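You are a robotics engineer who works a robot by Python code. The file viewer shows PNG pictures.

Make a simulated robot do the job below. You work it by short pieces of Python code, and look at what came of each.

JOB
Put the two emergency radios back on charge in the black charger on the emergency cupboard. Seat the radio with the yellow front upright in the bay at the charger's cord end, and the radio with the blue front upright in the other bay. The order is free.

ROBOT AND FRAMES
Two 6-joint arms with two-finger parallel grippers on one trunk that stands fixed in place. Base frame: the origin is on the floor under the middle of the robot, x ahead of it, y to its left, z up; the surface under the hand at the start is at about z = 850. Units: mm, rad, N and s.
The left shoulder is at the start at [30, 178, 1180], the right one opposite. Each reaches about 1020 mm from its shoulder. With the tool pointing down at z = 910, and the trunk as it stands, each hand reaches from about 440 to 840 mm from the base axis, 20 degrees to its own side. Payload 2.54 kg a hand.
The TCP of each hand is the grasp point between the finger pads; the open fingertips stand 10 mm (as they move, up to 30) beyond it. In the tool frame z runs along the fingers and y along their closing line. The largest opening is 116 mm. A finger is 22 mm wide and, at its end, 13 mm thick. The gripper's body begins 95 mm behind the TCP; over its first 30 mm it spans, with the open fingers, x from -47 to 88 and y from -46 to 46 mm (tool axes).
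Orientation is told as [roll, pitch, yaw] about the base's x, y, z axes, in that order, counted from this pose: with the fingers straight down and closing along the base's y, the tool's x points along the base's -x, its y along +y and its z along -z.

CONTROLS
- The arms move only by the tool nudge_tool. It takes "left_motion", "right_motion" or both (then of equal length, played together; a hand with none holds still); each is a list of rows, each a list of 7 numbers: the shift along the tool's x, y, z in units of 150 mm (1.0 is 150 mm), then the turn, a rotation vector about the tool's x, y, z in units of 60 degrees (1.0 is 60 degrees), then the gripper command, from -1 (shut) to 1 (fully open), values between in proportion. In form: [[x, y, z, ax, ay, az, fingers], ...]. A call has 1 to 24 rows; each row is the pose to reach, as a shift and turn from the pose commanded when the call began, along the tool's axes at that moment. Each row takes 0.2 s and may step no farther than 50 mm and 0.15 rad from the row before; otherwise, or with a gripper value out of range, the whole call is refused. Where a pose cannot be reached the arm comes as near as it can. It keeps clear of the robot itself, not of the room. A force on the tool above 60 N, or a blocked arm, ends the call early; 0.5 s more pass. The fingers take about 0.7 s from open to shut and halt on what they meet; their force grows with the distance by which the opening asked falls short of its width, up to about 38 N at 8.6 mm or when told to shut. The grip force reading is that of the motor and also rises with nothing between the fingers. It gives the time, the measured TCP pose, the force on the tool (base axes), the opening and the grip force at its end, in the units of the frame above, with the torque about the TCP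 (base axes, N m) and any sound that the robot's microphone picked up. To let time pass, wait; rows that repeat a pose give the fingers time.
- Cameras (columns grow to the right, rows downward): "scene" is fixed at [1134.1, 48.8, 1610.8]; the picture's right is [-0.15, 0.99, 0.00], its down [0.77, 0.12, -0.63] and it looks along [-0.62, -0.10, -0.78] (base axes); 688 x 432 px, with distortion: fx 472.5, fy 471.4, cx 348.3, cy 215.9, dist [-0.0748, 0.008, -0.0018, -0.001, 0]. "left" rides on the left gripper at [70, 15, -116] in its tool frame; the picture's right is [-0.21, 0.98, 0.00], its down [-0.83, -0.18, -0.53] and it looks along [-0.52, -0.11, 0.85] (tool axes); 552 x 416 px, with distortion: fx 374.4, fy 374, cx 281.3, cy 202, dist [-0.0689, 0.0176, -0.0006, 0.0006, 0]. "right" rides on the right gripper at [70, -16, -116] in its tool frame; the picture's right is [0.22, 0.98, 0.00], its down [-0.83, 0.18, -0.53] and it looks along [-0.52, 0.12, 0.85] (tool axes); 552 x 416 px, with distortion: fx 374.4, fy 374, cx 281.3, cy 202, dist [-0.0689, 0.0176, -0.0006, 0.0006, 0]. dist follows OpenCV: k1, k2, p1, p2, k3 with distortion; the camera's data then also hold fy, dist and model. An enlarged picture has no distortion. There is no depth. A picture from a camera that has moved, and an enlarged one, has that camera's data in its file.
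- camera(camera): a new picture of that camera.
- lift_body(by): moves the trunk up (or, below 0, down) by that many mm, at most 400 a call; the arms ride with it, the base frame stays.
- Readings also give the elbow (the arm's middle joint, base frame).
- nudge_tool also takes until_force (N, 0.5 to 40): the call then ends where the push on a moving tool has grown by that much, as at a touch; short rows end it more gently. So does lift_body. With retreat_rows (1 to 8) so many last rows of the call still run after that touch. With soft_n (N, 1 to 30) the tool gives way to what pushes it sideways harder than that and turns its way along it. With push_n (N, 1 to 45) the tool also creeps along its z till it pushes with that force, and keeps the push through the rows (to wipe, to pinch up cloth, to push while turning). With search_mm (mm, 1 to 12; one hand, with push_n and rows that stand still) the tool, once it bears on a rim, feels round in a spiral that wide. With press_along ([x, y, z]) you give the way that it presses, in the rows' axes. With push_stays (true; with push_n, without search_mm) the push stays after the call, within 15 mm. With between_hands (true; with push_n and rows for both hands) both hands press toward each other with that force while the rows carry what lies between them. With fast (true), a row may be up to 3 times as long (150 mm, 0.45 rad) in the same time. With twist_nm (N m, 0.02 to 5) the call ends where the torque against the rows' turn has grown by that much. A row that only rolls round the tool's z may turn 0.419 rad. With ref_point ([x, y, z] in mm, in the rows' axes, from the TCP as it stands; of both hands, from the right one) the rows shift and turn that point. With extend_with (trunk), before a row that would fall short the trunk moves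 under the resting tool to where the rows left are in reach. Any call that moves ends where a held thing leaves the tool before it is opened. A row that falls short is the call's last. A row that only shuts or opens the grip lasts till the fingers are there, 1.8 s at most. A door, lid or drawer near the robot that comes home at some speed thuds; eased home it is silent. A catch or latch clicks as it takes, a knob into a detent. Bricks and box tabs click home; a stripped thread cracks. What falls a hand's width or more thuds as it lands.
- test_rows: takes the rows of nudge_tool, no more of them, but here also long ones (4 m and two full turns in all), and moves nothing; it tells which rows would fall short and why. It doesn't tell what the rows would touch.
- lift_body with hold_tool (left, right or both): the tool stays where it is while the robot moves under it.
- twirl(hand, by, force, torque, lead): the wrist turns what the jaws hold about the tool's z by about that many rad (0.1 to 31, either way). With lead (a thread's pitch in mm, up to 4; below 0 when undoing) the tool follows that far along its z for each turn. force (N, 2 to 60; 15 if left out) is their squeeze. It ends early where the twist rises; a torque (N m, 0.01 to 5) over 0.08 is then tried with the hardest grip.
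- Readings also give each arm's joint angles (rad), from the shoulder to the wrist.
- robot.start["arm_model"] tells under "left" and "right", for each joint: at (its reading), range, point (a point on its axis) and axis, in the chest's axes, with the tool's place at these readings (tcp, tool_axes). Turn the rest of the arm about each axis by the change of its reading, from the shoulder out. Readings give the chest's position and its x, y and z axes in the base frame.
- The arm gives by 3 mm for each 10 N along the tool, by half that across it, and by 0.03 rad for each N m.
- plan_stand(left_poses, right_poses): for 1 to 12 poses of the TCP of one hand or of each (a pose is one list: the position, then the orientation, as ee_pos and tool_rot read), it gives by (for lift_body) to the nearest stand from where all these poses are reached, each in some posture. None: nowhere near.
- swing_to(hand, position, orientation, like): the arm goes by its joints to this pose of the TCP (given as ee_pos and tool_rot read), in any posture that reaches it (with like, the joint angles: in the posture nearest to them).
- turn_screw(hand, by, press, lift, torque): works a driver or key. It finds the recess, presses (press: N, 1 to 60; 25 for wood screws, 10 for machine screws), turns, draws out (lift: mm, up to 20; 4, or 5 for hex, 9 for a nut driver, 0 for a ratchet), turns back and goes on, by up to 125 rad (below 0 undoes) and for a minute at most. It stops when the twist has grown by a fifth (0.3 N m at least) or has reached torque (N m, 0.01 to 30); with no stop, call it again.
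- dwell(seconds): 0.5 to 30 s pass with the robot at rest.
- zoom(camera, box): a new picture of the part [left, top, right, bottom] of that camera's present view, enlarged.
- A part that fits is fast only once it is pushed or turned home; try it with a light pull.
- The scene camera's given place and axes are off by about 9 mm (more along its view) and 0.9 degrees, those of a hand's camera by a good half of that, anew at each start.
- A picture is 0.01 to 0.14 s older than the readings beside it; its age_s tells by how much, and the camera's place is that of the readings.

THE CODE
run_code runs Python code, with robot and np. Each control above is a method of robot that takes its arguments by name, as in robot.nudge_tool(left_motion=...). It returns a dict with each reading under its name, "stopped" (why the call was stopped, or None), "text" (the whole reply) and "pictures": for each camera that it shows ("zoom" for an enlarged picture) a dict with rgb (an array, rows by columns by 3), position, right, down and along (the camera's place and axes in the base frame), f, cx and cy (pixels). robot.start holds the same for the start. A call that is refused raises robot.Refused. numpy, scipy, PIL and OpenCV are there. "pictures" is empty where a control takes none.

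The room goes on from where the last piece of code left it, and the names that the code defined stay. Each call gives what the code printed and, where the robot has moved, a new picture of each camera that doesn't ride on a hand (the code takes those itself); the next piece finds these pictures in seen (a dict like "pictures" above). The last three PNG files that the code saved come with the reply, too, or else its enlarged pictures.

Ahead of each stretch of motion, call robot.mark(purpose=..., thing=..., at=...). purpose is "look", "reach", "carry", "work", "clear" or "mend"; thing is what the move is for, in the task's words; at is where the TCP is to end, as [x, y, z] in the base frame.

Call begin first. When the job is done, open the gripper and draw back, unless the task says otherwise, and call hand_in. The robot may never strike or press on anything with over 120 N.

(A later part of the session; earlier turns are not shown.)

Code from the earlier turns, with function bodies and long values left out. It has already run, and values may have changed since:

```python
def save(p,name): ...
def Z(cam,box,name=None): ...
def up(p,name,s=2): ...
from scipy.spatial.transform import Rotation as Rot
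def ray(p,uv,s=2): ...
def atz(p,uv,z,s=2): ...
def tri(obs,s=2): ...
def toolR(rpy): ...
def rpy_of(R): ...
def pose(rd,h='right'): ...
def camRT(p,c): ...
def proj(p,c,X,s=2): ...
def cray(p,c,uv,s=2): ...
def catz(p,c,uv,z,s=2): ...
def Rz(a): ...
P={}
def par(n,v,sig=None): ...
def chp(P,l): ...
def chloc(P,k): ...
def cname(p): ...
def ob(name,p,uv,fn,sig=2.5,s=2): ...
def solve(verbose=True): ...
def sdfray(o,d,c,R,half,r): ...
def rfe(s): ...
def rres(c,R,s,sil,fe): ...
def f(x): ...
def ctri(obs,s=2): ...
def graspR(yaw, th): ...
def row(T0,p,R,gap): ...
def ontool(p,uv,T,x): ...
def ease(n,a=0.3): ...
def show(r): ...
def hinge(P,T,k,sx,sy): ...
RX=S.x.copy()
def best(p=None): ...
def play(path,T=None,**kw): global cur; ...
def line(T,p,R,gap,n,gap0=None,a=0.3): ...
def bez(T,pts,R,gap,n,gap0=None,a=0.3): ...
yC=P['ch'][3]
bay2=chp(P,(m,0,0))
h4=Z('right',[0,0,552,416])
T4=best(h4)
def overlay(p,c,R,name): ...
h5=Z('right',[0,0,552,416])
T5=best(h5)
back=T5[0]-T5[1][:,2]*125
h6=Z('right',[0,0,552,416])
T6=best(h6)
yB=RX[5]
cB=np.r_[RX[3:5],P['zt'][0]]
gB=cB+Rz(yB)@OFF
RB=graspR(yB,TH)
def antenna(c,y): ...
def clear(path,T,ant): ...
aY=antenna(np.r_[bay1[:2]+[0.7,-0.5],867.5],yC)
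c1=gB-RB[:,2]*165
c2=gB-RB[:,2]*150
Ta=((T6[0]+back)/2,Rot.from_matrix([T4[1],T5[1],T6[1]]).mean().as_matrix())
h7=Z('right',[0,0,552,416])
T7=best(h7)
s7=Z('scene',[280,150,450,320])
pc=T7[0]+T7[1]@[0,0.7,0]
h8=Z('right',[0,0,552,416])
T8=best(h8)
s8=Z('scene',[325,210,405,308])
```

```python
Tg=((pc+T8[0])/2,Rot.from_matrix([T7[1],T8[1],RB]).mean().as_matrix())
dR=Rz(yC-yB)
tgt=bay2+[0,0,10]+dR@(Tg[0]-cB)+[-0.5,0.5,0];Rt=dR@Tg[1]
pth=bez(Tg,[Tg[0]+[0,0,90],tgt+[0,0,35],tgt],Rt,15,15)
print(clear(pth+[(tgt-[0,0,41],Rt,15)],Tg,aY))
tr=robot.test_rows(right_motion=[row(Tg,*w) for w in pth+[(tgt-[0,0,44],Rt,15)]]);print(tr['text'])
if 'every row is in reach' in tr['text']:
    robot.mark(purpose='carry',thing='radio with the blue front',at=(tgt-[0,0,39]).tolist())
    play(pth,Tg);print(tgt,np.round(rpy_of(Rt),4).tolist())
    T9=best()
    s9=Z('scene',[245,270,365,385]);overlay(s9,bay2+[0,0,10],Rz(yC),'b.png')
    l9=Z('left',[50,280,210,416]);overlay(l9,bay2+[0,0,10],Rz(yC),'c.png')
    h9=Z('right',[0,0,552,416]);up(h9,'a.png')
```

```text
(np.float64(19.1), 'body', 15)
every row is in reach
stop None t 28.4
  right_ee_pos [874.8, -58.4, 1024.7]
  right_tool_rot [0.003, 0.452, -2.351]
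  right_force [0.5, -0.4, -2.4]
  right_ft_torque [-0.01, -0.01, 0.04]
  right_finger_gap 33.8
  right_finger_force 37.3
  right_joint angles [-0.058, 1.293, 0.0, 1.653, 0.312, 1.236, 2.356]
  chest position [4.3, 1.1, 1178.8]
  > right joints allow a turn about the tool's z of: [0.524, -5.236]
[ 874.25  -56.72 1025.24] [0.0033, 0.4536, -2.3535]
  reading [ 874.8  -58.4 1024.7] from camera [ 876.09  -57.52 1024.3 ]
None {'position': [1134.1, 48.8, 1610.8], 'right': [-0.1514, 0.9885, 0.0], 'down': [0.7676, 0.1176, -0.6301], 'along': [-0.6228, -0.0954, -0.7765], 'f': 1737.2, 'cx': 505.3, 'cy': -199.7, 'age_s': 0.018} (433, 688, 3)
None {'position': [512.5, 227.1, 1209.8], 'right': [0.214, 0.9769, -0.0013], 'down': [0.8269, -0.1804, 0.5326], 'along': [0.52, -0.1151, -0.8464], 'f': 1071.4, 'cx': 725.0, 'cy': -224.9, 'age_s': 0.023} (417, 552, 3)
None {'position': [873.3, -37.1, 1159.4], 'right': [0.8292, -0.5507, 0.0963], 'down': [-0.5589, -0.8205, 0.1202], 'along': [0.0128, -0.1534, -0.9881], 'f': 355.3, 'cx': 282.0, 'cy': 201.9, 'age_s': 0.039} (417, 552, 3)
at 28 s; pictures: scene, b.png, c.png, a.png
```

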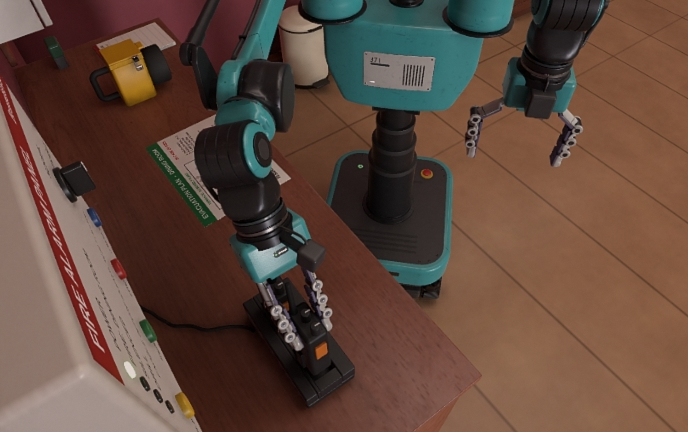

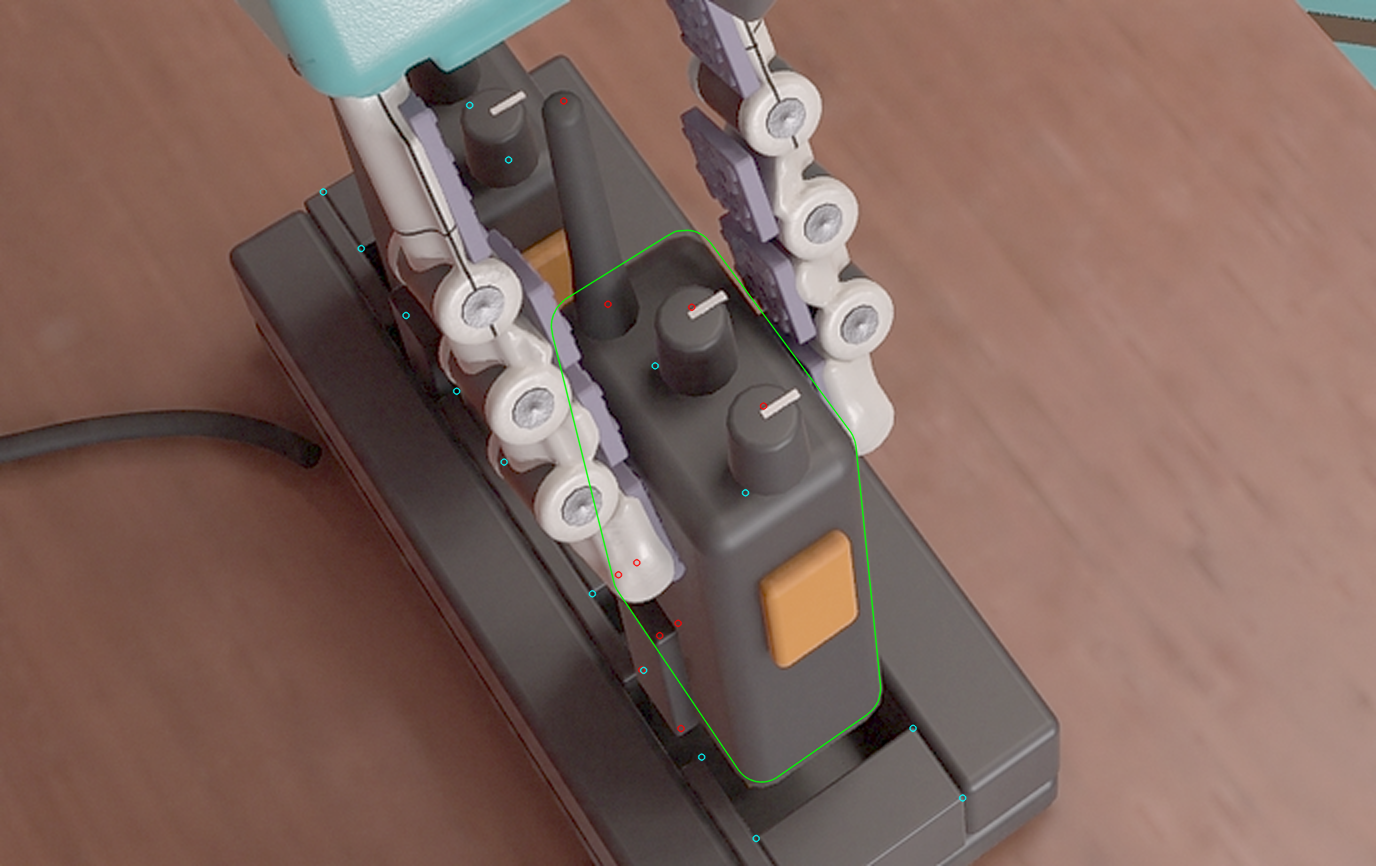

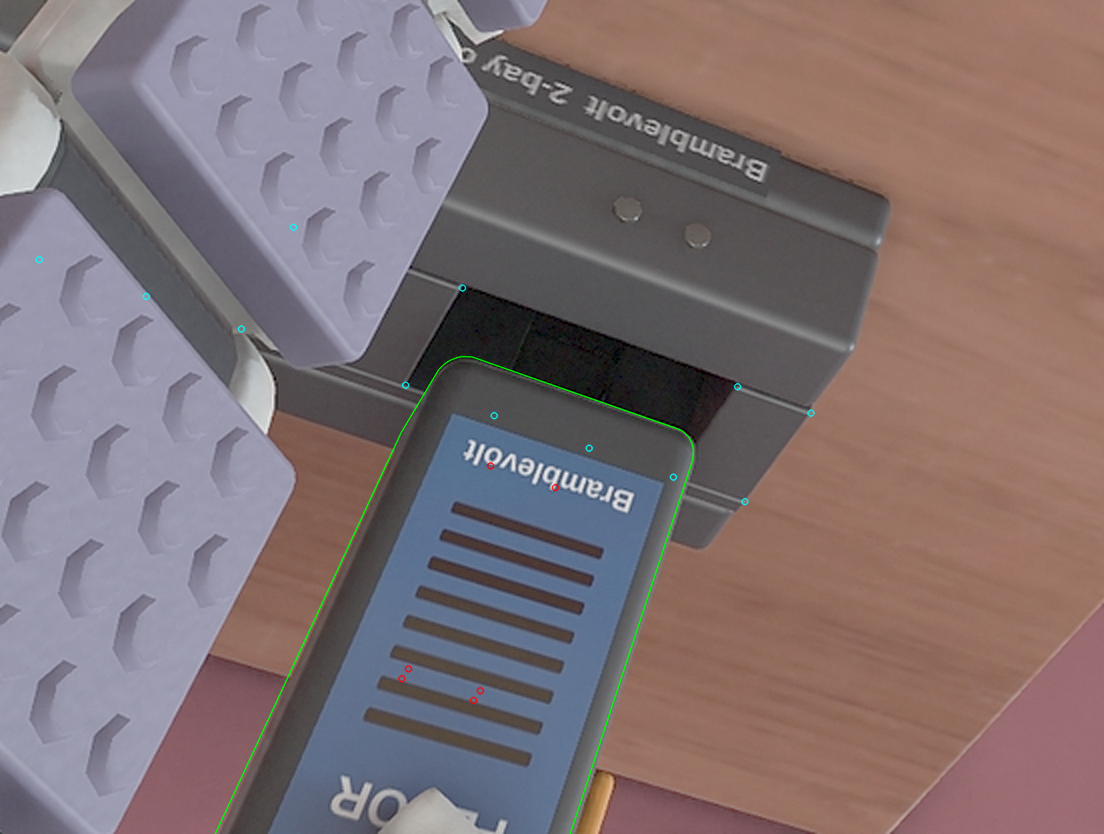

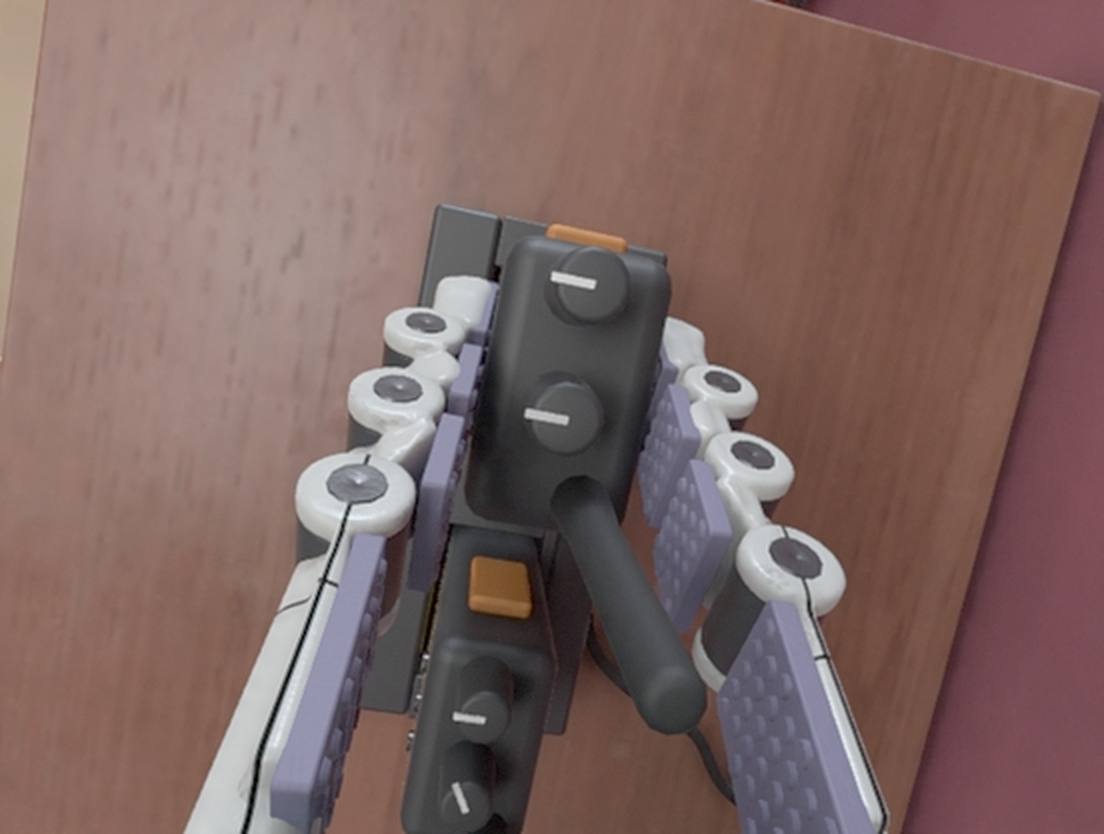

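```python
p9=T9[0]+[-0.7,0.3,0]
robot.mark(purpose='carry',thing='radio with the blue front',at=(p9-[0,0,39]).tolist())
play([(p9-[0,0,d],T9[1],15) for d in (4,9,14,19,24,29,33,36,38.5,40.5,42.5,44)],T9,until_force=7)
T10=best()
s10=Z('scene',[245,285,365,400]);overlay(s10,np.r_[bay2[:2],867.5],Rz(yC),'b.png')
l10=Z('left',[50,280,210,416]);overlay(l10,np.r_[bay2[:2],867.5],Rz(yC),'c.png')
h10=Z('right',[0,0,552,416]);up(h10,'a.png')
```

```text
stop stopped in row 12 (right hand): the force on the tool changed by as much as was asked; the commanded pose now lies on the row's line, as far along as the tool got t 31.4
  right_ee_pos [874.6, -57.6, 987.5]
  right_tool_rot [0.001, 0.452, -2.351]
  right_force [0.2, 0.2, -0.5]
  right_ft_torque [0.04, 0.02, 0.01]
  right_finger_gap 33.8
  right_finger_force 37.4
  right_joint angles [-0.059, 1.328, 0.0, 1.733, 0.312, 1.236, 2.356]
  chest position [3.9, 1.1, 1178.8]
  > right joints allow a turn about the tool's z of: [0.524, -5.236]
  > stopped in row 12 (right hand): the force on the tool changed by as much as was asked; the commanded pose now lies on the row's line, as far along as the tool got
  reading [874.6 -57.6 987.5] from camera [874.73 -57.05 986.87]
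None {'position': [1134.1, 48.8, 1610.8], 'right': [-0.1514, 0.9885, 0.0], 'down': [0.7676, 0.1176, -0.6301], 'along': [-0.6228, -0.0954, -0.7765], 'f': 1729.6, 'cx': 504.8, 'cy': -254.3, 'age_s': 0.02} (433, 688, 3)
None {'position': [513.1, 228.3, 1209.4], 'right': [0.2143, 0.9768, 0.0003], 'down': [0.8271, -0.1816, 0.5318], 'along': [0.5194, -0.1137, -0.8469], 'f': 1071.4, 'cx': 725.0, 'cy': -224.9, 'age_s': 0.025} (417, 552, 3)
None {'position': [872.1, -36.8, 1122.0], 'right': [0.8301, -0.5498, 0.0935], 'down': [-0.5575, -0.8215, 0.1197], 'along': [0.011, -0.1515, -0.9884], 'f': 355.3, 'cx': 282.0, 'cy': 201.9, 'age_s': 0.041} (417, 552, 3)
at 31 s; pictures: scene, b.png, c.png, a.png
```

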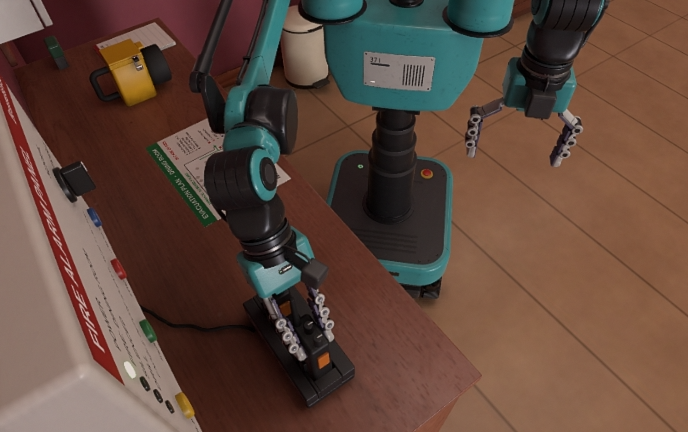

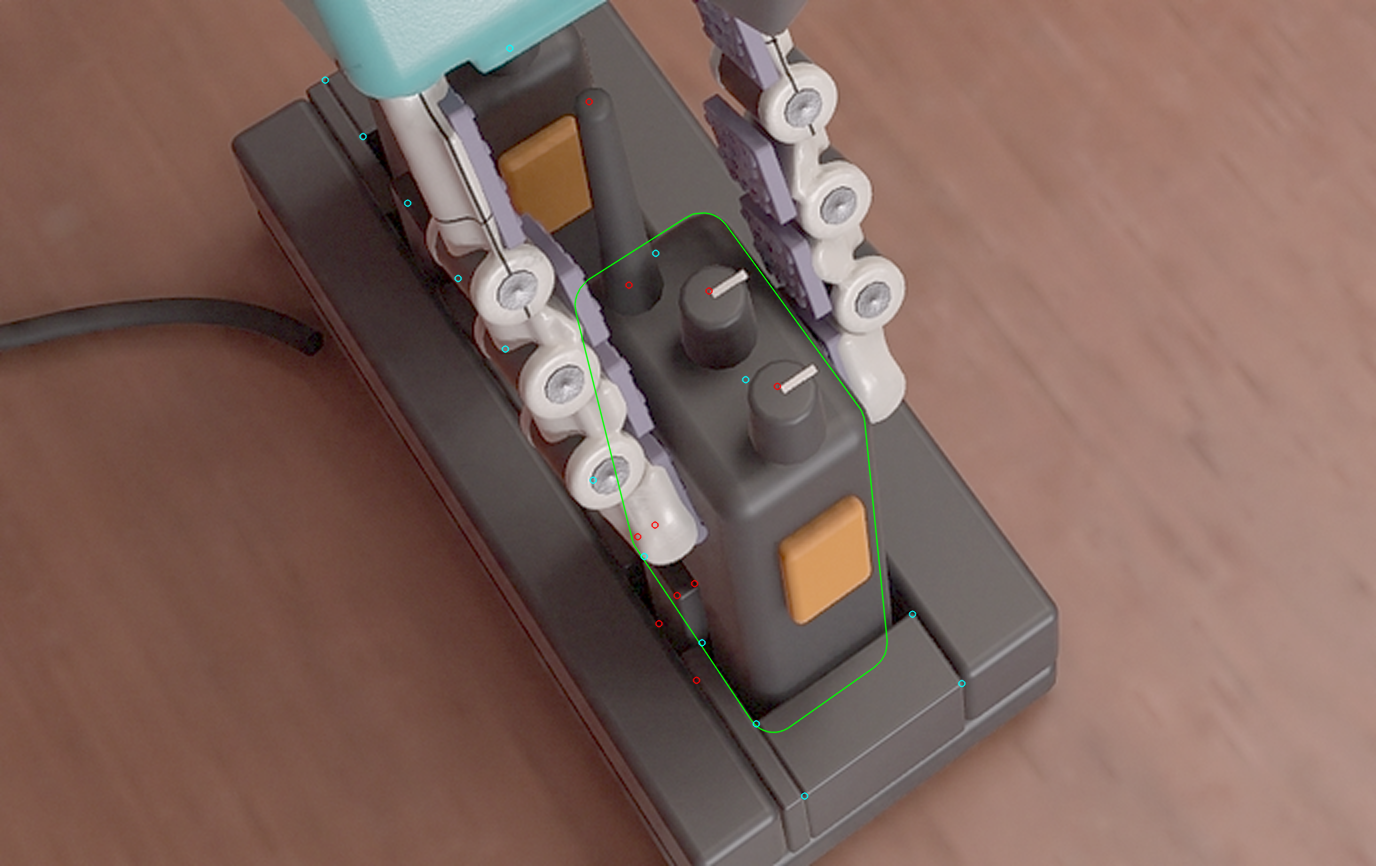

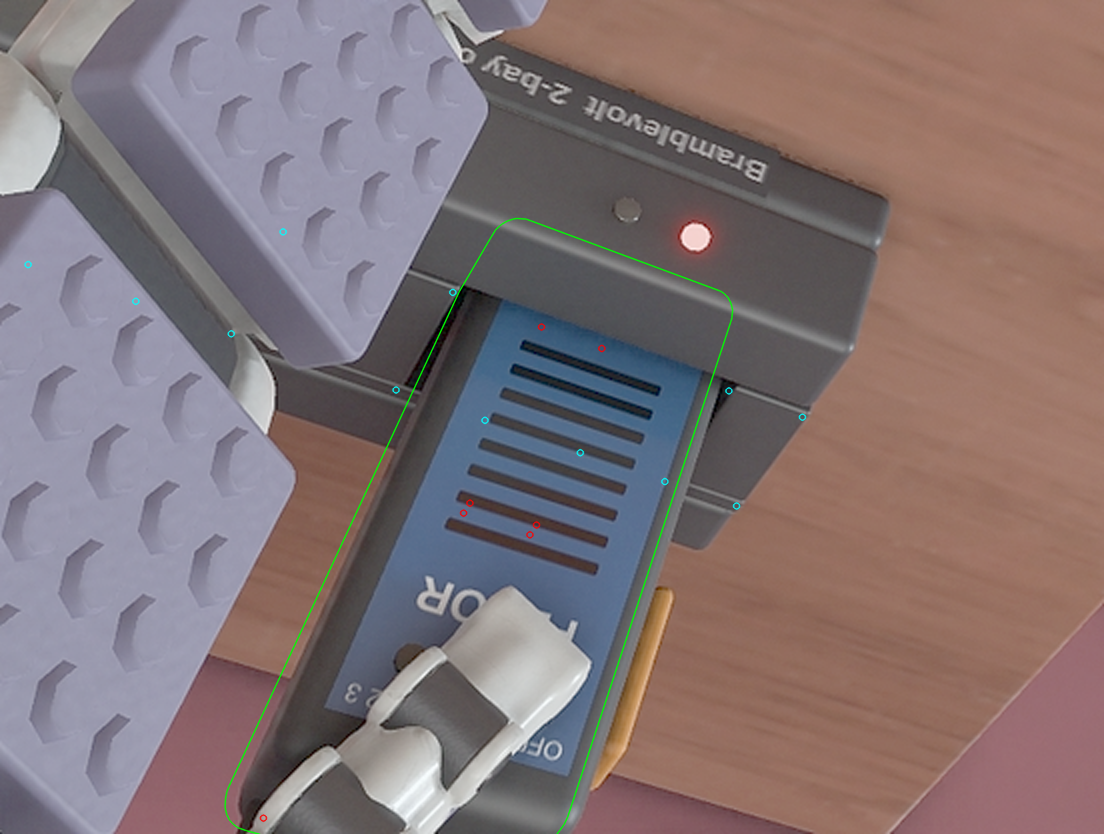

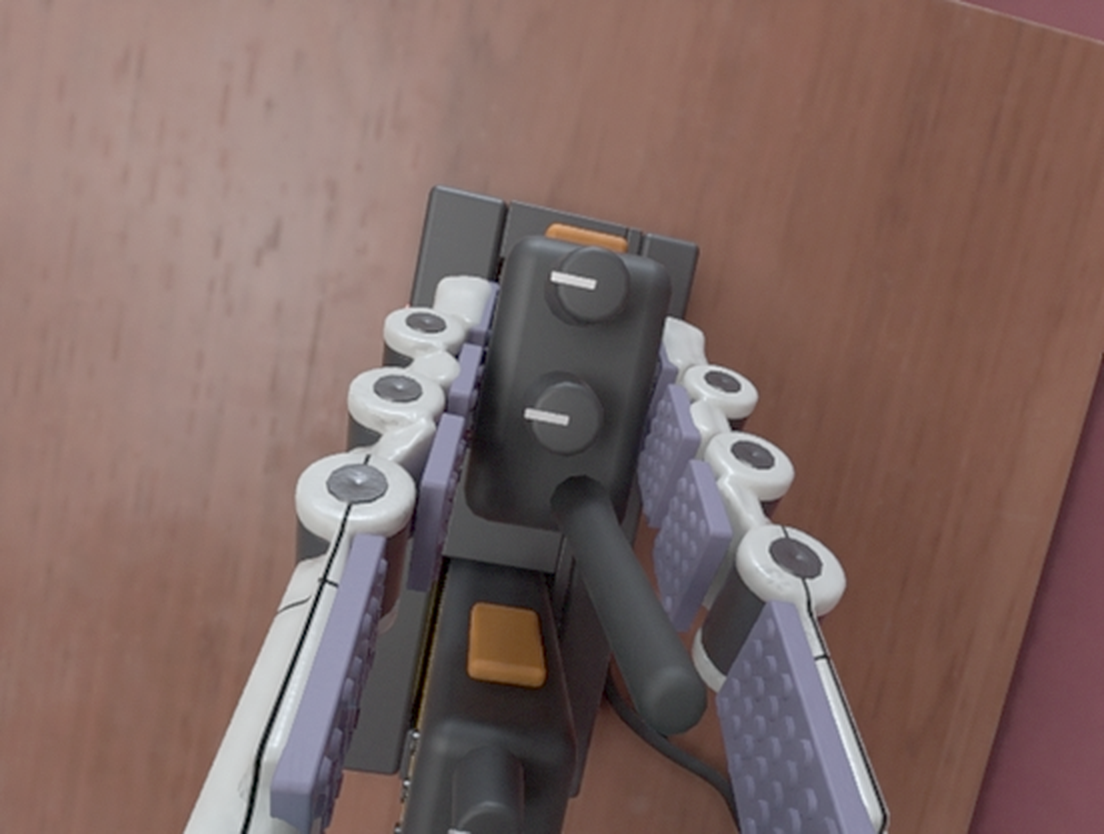

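```python
zt_=T10[1][:,2]
end=T10[0]-zt_*200+Rz(yC)@[-20,80,0]
pth=bez(T10,[T10[0]-zt_*140,T10[0]-zt_*185,T10[0]-zt_*190,end],T10[1],116,12,66)
pth=[(T10[0],T10[1],45),(T10[0],T10[1],62)]+pth
aB2=antenna(np.r_[bay2[:2],867.5],yC)
cl=[clear(pth[2:],T10,aY),clear(pth[2:],T10,aB2)];print(cl)
if min(c[0] for c in cl)>8:
    robot.mark(purpose='clear',thing='radio with the blue front',at=end.tolist())
    play(pth,T10)
    up(Z('right',[0,0,552,416]),'a.png')
    up(Z('scene',[225,235,385,410]),'b.png')
    up(Z('left',[0,240,210,416]),'c.png')
```

```text
[(np.float64(20.5), 'body', 2), (np.float64(10.8), 'link', 0)]
stop None t 35.1
  right_ee_pos [741.0, -76.4, 1167.0]
  right_tool_rot [0.004, 0.45, -2.354]
  right_force [0.3, -0.2, 0.6]
  right_ft_torque [-0.02, -0.03, -0.03]
  right_finger_gap 115.1
  right_finger_force 0.1
  right_joint angles [-0.042, 0.644, 0.0, 1.792, 0.316, 1.241, 2.34]
  chest position [4.0, -0.6, 1178.4]
  > right joints allow a turn about the tool's z of: [0.524, -5.236]
None {'position': [737.7, -56.9, 1301.3], 'right': [0.8285, -0.5518, 0.0954], 'down': [-0.5599, -0.8194, 0.1227], 'along': [0.0105, -0.1551, -0.9878], 'f': 355.3, 'cx': 282.0, 'cy': 201.9, 'age_s': 0.023} (417, 552, 3)
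None {'position': [1134.1, 48.8, 1610.8], 'right': [-0.1514, 0.9885, 0.0], 'down': [0.7676, 0.1176, -0.6301], 'along': [-0.6228, -0.0954, -0.7765], 'f': 1141.0, 'cx': 450.4, 'cy': -46.4, 'age_s': 0.035} (433, 688, 3)
None {'position': [513.1, 228.2, 1209.4], 'right': [0.2144, 0.9768, 0.0003], 'down': [0.8272, -0.1817, 0.5317], 'along': [0.5193, -0.1137, -0.8469], 'f': 829.8, 'cx': 669.9, 'cy': -84.7, 'age_s': 0.04} (417, 552, 3)
at 35 s; pictures: scene, a.png, b.png, c.png
```

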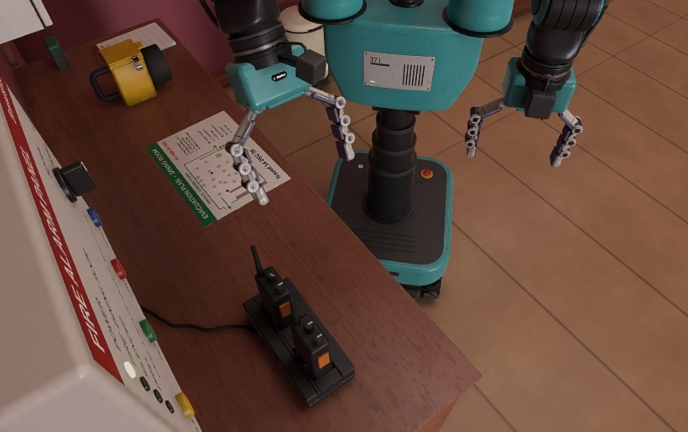

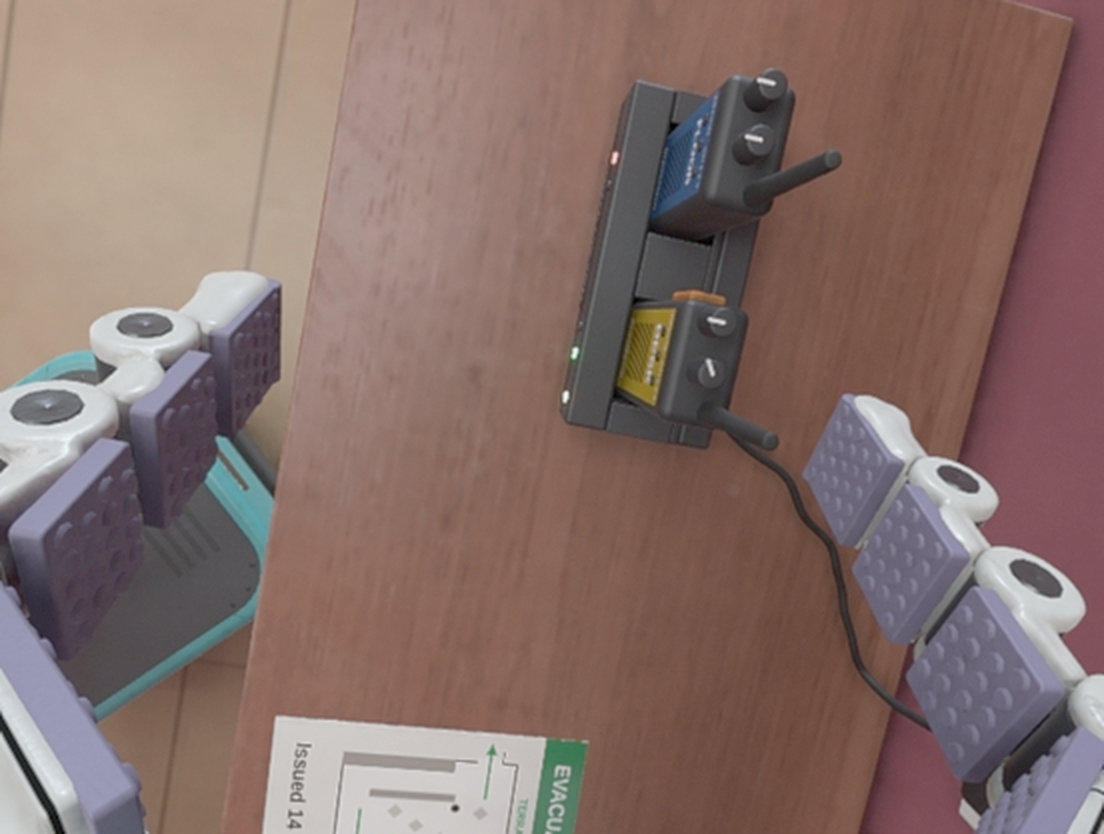

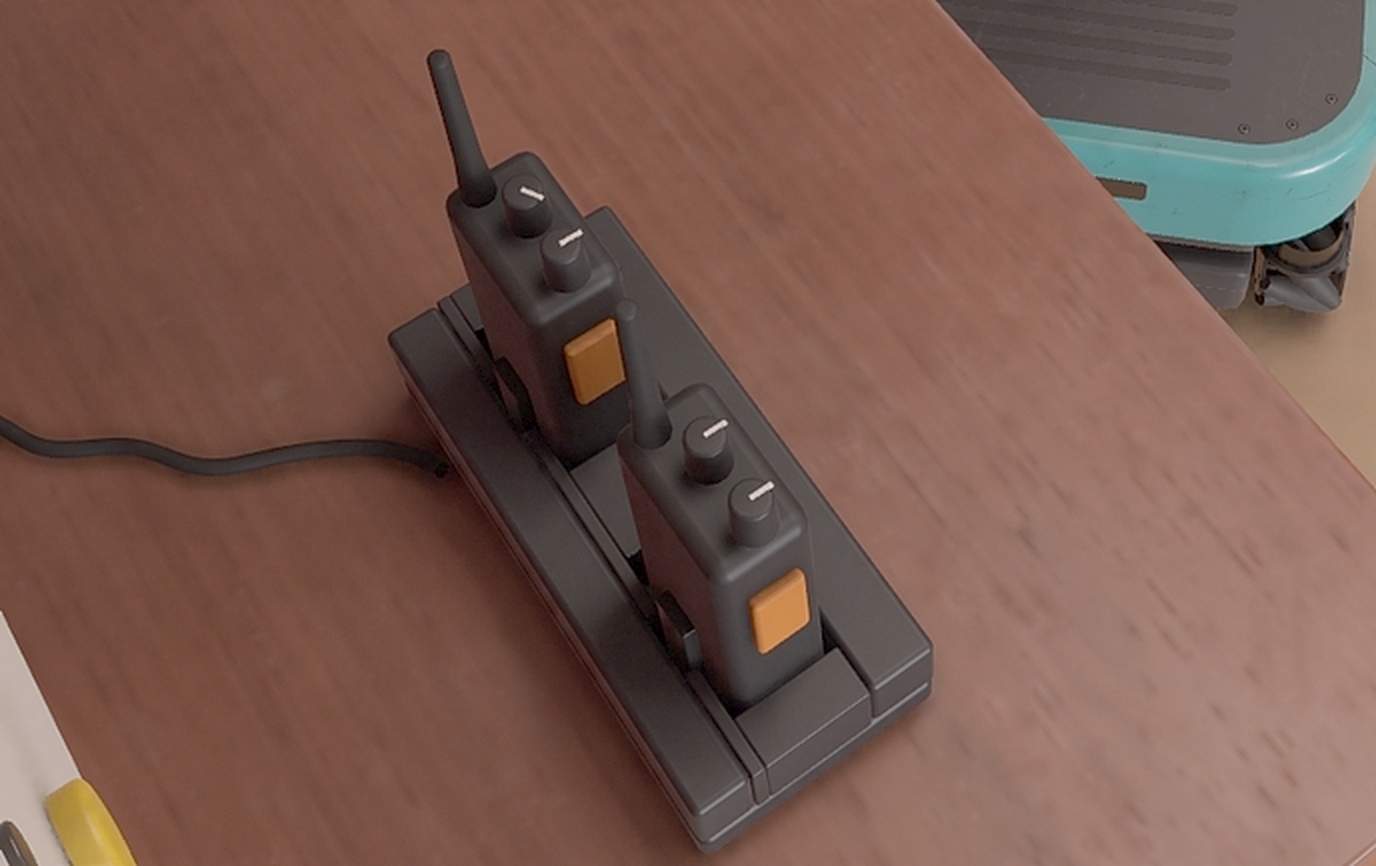

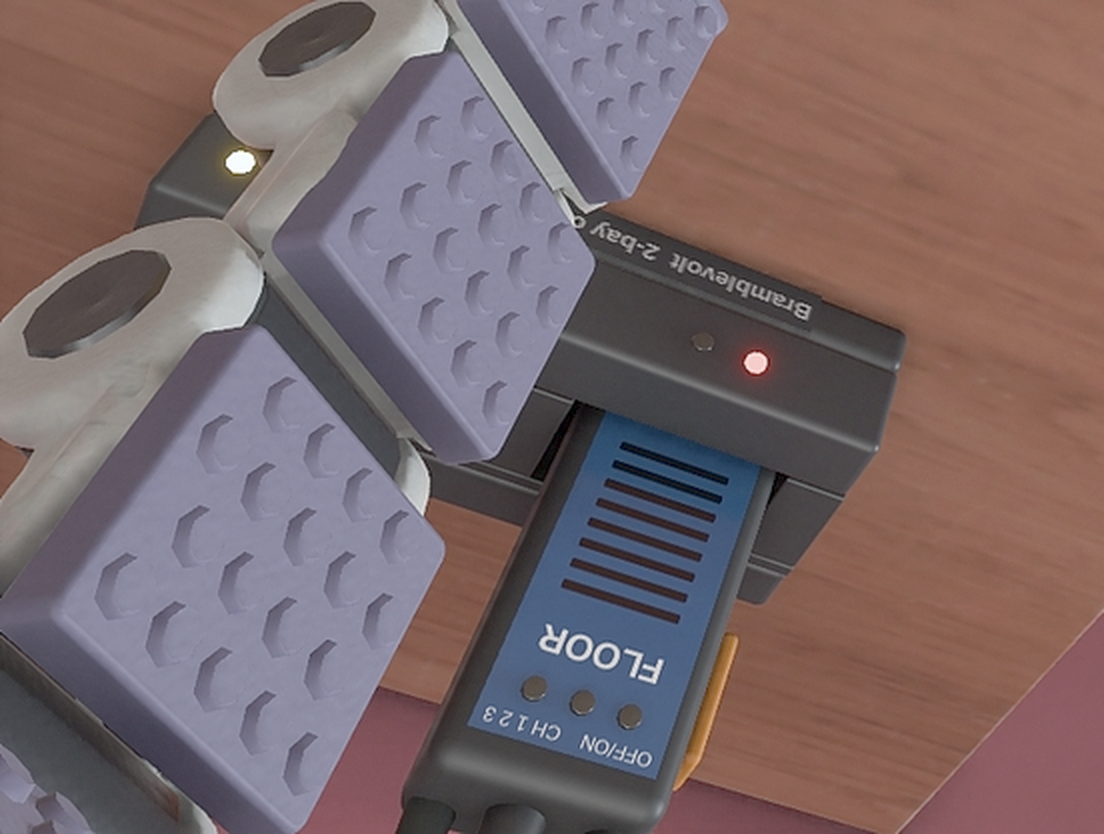

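Request:
hand_in()

```text
Handed in.
```

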